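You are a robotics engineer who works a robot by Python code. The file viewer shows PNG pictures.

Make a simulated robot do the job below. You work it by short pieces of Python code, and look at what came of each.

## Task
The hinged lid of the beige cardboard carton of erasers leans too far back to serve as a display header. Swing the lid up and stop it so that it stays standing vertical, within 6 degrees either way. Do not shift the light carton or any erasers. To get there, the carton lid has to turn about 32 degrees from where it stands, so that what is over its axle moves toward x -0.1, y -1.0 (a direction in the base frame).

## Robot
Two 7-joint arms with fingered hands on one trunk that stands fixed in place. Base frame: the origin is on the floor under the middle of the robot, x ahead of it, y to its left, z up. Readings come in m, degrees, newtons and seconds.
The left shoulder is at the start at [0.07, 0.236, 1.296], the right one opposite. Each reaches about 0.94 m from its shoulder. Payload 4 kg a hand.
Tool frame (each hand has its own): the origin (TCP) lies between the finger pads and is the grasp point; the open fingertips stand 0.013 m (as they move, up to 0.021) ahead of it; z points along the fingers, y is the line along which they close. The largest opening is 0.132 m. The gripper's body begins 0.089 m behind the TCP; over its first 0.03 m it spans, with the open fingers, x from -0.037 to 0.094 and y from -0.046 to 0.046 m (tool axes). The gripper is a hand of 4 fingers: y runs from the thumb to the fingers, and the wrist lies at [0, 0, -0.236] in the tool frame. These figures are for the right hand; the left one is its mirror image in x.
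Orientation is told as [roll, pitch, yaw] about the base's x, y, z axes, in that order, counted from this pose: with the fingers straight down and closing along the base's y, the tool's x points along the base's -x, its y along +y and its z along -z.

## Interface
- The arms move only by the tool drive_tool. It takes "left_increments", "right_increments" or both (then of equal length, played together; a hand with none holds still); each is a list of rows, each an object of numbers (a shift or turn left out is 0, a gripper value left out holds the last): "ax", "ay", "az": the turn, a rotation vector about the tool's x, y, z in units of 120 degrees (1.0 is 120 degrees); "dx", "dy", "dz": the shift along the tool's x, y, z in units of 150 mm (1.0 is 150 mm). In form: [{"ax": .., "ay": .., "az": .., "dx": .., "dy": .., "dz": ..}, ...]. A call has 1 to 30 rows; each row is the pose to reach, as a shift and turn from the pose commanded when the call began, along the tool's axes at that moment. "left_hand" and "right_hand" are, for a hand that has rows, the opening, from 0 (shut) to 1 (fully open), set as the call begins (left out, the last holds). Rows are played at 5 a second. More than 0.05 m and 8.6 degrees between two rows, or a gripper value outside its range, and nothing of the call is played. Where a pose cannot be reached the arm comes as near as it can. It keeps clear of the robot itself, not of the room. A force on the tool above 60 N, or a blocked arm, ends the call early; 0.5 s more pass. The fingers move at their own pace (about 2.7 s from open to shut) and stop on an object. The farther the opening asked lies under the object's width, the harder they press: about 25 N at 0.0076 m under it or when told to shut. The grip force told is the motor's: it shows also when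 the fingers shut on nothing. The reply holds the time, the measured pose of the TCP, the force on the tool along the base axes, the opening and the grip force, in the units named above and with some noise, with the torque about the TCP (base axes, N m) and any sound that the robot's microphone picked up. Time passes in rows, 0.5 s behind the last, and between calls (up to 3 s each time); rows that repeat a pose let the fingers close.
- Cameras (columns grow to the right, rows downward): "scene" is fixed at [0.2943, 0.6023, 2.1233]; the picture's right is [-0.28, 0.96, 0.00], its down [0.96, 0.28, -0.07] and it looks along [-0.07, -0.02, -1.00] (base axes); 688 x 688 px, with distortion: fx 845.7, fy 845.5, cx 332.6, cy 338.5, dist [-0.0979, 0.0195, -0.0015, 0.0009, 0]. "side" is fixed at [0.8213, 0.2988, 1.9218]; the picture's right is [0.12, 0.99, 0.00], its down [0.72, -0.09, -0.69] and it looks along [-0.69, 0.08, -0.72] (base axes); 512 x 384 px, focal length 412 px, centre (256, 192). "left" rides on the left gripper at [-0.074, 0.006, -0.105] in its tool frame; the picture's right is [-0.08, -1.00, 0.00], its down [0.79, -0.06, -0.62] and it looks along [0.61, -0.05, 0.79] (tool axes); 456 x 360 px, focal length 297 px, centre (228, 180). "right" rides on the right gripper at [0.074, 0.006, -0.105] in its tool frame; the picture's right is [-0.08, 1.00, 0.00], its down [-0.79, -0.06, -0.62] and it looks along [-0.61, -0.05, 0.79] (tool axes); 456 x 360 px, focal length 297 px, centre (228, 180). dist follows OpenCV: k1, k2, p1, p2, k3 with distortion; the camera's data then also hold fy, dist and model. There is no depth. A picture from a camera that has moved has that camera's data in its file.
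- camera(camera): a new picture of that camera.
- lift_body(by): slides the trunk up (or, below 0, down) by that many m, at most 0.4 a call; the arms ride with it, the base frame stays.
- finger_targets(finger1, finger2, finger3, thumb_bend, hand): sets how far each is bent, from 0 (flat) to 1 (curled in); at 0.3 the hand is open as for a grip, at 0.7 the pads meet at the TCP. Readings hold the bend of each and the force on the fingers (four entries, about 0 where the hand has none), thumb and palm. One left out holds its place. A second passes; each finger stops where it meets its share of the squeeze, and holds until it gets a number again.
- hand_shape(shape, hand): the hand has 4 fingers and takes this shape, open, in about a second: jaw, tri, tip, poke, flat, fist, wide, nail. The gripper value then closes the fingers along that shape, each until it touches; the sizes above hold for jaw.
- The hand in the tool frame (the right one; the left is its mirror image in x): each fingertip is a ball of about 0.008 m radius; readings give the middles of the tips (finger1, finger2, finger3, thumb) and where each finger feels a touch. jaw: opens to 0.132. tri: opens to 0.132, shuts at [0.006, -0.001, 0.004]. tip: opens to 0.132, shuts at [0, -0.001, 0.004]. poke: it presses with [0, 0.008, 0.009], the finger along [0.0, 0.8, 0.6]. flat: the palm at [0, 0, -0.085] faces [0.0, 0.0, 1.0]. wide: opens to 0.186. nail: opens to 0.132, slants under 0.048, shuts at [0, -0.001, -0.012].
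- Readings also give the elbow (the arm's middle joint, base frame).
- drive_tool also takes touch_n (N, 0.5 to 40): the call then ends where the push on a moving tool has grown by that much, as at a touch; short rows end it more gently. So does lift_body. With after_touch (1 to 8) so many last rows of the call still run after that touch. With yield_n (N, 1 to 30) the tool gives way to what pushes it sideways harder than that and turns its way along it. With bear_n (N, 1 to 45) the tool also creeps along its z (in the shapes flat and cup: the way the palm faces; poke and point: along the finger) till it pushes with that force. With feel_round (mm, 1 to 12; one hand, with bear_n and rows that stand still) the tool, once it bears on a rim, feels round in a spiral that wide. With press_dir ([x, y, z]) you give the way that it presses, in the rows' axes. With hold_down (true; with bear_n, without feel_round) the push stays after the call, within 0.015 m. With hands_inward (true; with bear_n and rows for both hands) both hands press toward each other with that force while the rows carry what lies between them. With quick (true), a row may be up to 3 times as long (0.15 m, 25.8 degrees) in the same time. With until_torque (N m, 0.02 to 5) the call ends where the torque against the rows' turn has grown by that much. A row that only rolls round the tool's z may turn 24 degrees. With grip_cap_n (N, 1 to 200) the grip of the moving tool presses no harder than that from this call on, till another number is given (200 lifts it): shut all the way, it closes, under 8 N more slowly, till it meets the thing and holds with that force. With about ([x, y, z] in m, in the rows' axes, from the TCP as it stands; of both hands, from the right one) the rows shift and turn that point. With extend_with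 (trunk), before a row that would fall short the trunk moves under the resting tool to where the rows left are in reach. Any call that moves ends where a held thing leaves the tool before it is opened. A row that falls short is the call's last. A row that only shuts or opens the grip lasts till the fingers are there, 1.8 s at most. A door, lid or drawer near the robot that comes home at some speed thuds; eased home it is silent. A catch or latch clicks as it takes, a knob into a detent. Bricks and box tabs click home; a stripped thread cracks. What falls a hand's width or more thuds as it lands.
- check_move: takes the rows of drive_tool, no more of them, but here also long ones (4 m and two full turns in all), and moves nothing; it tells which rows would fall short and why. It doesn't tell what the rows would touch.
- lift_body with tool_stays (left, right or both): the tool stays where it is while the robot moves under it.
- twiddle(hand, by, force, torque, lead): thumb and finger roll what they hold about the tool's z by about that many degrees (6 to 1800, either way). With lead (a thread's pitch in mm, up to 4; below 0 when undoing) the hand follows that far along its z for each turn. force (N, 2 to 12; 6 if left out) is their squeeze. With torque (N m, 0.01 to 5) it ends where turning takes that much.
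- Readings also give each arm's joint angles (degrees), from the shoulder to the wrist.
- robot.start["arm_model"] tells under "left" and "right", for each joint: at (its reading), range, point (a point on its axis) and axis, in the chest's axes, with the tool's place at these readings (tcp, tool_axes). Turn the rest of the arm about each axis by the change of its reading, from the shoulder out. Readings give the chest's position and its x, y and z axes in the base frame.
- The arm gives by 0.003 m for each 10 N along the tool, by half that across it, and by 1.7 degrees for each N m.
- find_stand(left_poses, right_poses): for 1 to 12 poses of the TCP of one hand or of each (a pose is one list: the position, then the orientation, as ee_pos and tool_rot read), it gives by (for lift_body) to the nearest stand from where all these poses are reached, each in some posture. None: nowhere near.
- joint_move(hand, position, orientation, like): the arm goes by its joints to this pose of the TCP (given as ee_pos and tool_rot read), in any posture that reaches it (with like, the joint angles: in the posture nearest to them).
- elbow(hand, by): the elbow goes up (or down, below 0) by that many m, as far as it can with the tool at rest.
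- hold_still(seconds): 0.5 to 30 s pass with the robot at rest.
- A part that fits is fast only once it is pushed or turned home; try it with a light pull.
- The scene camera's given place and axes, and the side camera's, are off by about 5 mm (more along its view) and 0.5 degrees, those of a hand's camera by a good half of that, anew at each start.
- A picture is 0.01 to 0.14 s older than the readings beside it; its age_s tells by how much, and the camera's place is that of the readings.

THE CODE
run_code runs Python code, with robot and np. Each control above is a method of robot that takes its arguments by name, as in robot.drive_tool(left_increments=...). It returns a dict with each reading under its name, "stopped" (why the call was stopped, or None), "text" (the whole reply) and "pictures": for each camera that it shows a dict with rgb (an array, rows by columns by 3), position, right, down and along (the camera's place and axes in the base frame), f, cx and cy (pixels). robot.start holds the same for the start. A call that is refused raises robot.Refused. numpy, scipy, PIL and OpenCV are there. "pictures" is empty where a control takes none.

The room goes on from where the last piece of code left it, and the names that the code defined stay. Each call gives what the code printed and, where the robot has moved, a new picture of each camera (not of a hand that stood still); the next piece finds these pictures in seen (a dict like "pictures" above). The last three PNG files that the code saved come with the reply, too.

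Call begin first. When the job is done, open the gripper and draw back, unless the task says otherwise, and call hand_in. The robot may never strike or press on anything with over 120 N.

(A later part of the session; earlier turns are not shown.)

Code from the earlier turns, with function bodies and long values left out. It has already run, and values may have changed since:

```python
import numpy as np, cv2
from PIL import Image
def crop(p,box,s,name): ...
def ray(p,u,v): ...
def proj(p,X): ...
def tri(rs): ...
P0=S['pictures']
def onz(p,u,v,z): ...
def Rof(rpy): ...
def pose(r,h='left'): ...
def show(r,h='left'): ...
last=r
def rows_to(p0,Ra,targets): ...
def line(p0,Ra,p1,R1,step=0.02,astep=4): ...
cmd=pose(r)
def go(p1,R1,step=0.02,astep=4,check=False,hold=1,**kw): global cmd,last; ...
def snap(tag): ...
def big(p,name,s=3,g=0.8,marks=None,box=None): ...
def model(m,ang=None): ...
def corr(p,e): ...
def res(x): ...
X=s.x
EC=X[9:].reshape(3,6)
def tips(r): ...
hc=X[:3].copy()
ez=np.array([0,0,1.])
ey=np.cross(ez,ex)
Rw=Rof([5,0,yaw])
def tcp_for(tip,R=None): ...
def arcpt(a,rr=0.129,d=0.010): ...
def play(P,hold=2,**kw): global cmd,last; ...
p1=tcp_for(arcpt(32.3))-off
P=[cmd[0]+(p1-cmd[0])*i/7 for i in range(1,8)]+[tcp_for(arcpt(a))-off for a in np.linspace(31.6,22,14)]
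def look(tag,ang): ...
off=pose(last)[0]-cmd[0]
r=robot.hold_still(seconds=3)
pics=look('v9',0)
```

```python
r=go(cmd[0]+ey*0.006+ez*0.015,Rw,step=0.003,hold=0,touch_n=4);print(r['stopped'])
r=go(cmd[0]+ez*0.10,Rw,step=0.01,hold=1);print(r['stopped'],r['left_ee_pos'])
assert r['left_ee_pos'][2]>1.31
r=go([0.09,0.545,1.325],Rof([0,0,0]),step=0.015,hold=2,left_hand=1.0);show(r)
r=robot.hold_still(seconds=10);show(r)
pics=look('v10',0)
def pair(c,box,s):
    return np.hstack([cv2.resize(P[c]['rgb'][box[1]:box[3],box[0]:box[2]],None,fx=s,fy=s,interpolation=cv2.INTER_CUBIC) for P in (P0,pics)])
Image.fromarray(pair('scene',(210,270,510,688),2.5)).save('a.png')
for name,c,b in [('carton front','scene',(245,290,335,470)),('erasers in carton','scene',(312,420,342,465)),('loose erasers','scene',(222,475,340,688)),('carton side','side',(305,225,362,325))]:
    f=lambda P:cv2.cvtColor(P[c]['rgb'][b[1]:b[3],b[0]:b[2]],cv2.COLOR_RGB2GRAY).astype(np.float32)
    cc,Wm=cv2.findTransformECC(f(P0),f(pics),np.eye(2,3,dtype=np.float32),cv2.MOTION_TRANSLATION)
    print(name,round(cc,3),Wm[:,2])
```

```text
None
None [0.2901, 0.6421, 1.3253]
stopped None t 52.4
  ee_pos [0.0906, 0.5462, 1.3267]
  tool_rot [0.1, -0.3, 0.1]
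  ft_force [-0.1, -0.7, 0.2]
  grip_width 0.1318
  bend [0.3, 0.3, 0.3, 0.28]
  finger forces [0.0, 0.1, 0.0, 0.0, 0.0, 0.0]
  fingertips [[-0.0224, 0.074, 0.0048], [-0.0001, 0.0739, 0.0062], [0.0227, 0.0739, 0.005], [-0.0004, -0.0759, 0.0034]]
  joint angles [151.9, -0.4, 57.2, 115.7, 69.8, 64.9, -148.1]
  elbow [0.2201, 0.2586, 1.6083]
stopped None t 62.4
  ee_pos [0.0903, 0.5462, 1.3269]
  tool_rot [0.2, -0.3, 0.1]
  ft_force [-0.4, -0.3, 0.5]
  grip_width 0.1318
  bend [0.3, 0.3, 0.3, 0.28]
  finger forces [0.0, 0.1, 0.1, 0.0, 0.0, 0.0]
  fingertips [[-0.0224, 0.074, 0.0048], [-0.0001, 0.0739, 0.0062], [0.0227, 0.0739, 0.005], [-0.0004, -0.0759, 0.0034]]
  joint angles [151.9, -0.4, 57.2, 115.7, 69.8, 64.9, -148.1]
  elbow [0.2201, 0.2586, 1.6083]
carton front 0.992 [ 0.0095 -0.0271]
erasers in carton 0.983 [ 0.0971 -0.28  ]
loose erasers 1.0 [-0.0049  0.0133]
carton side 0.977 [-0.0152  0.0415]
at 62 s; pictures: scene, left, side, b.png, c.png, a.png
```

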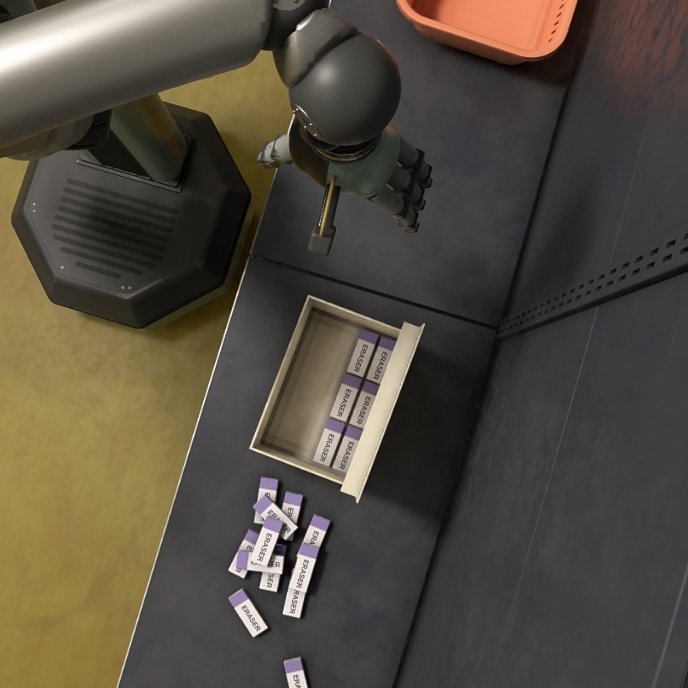

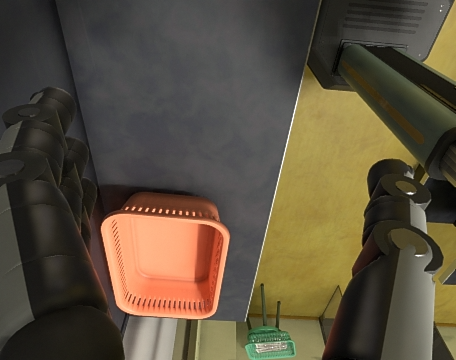

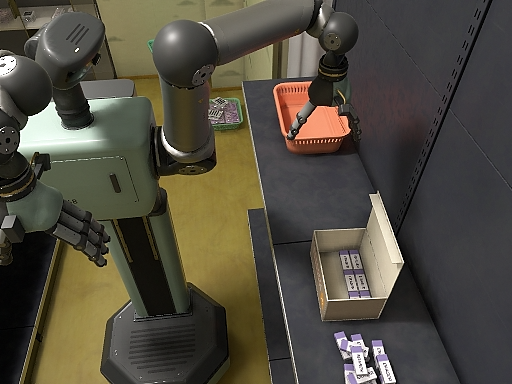

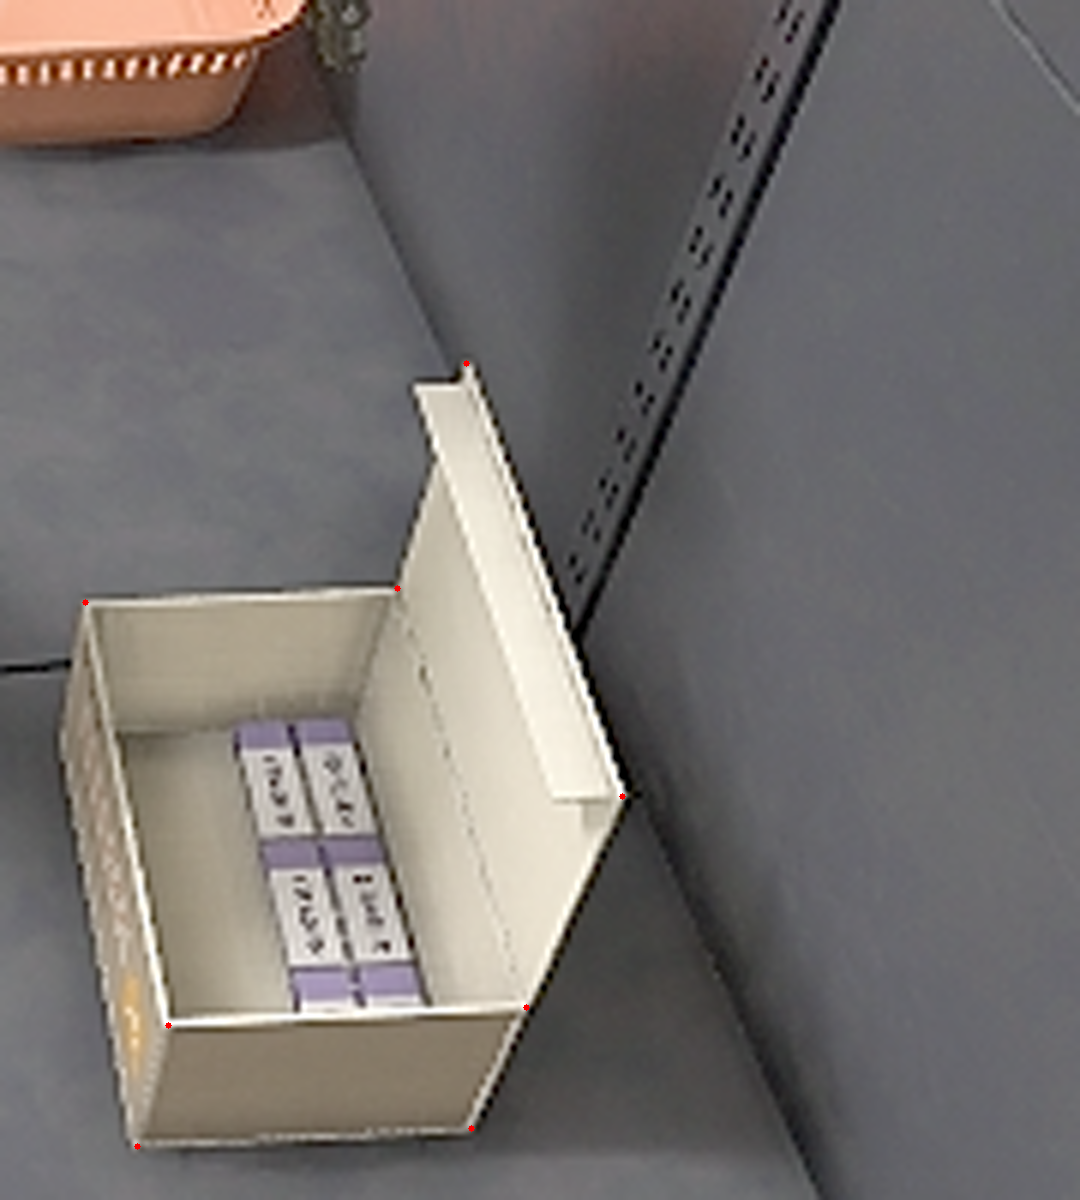

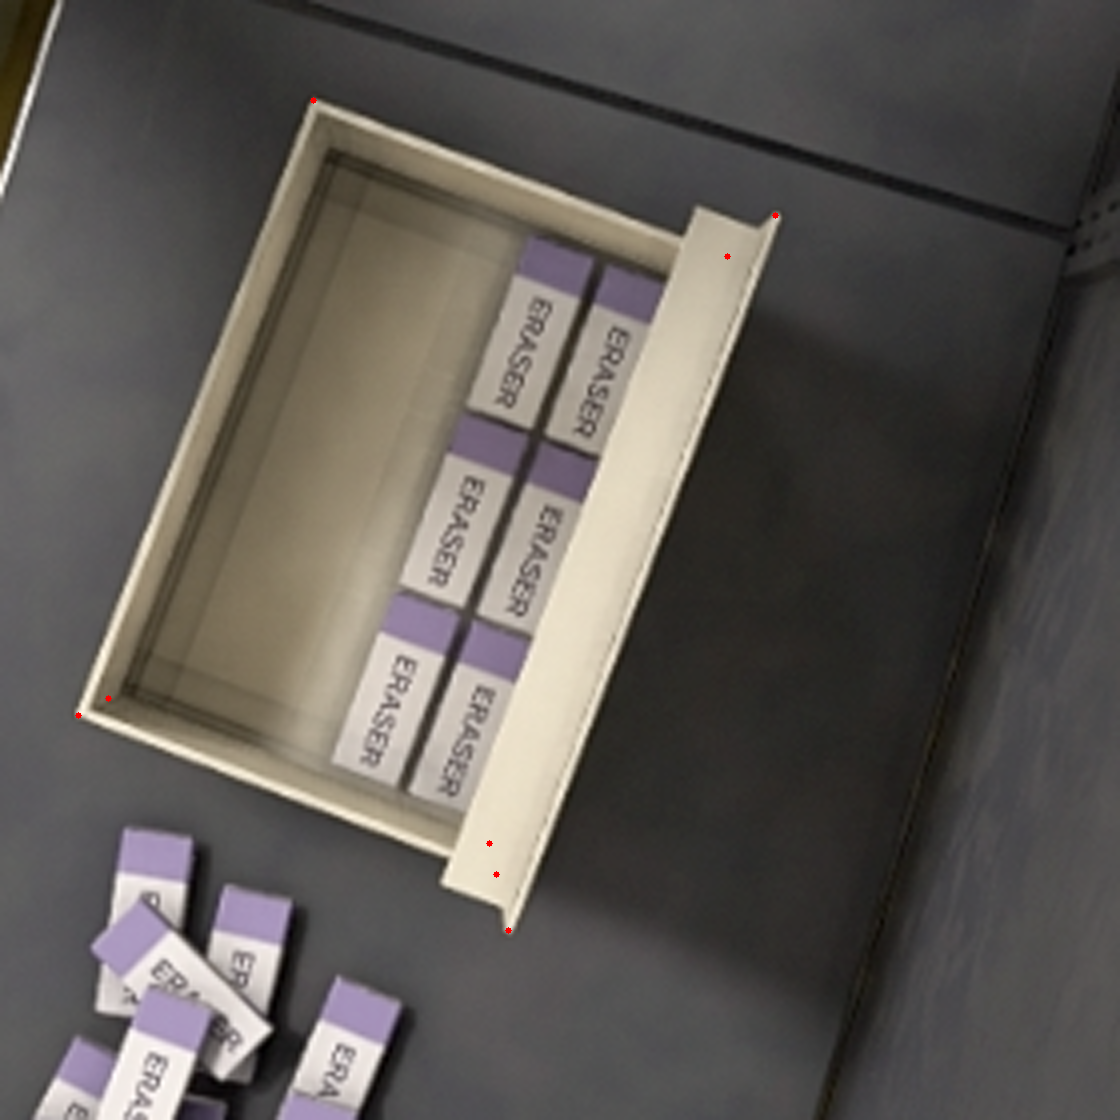

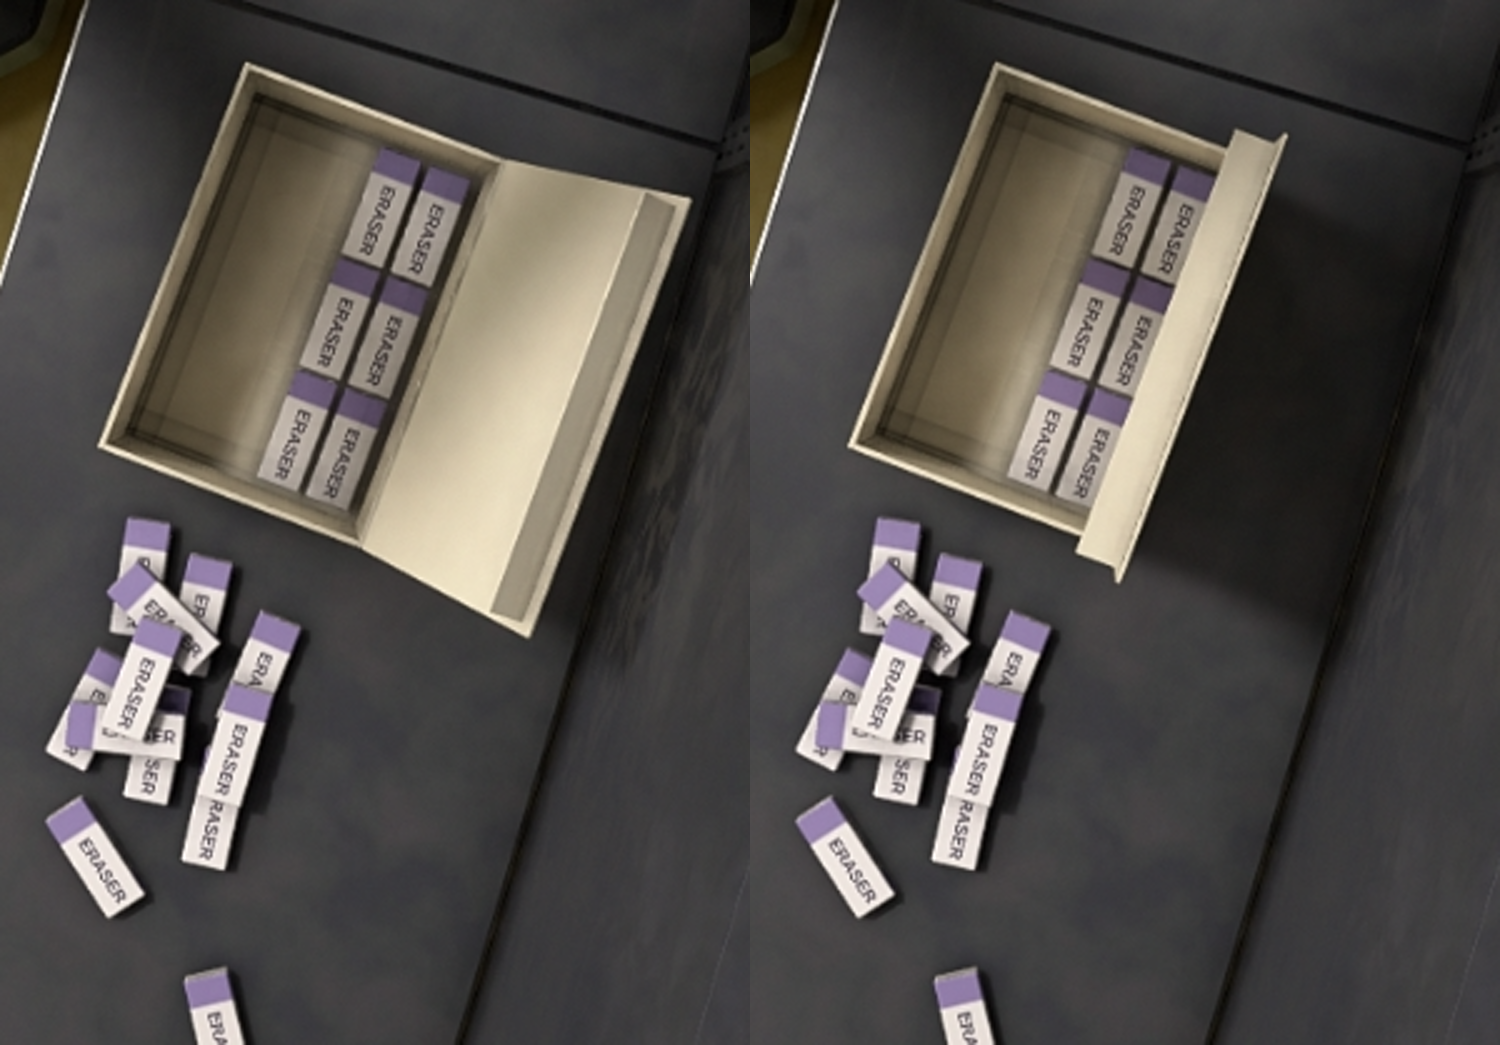

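Request:
hand_in()

```text
Handed in.
```

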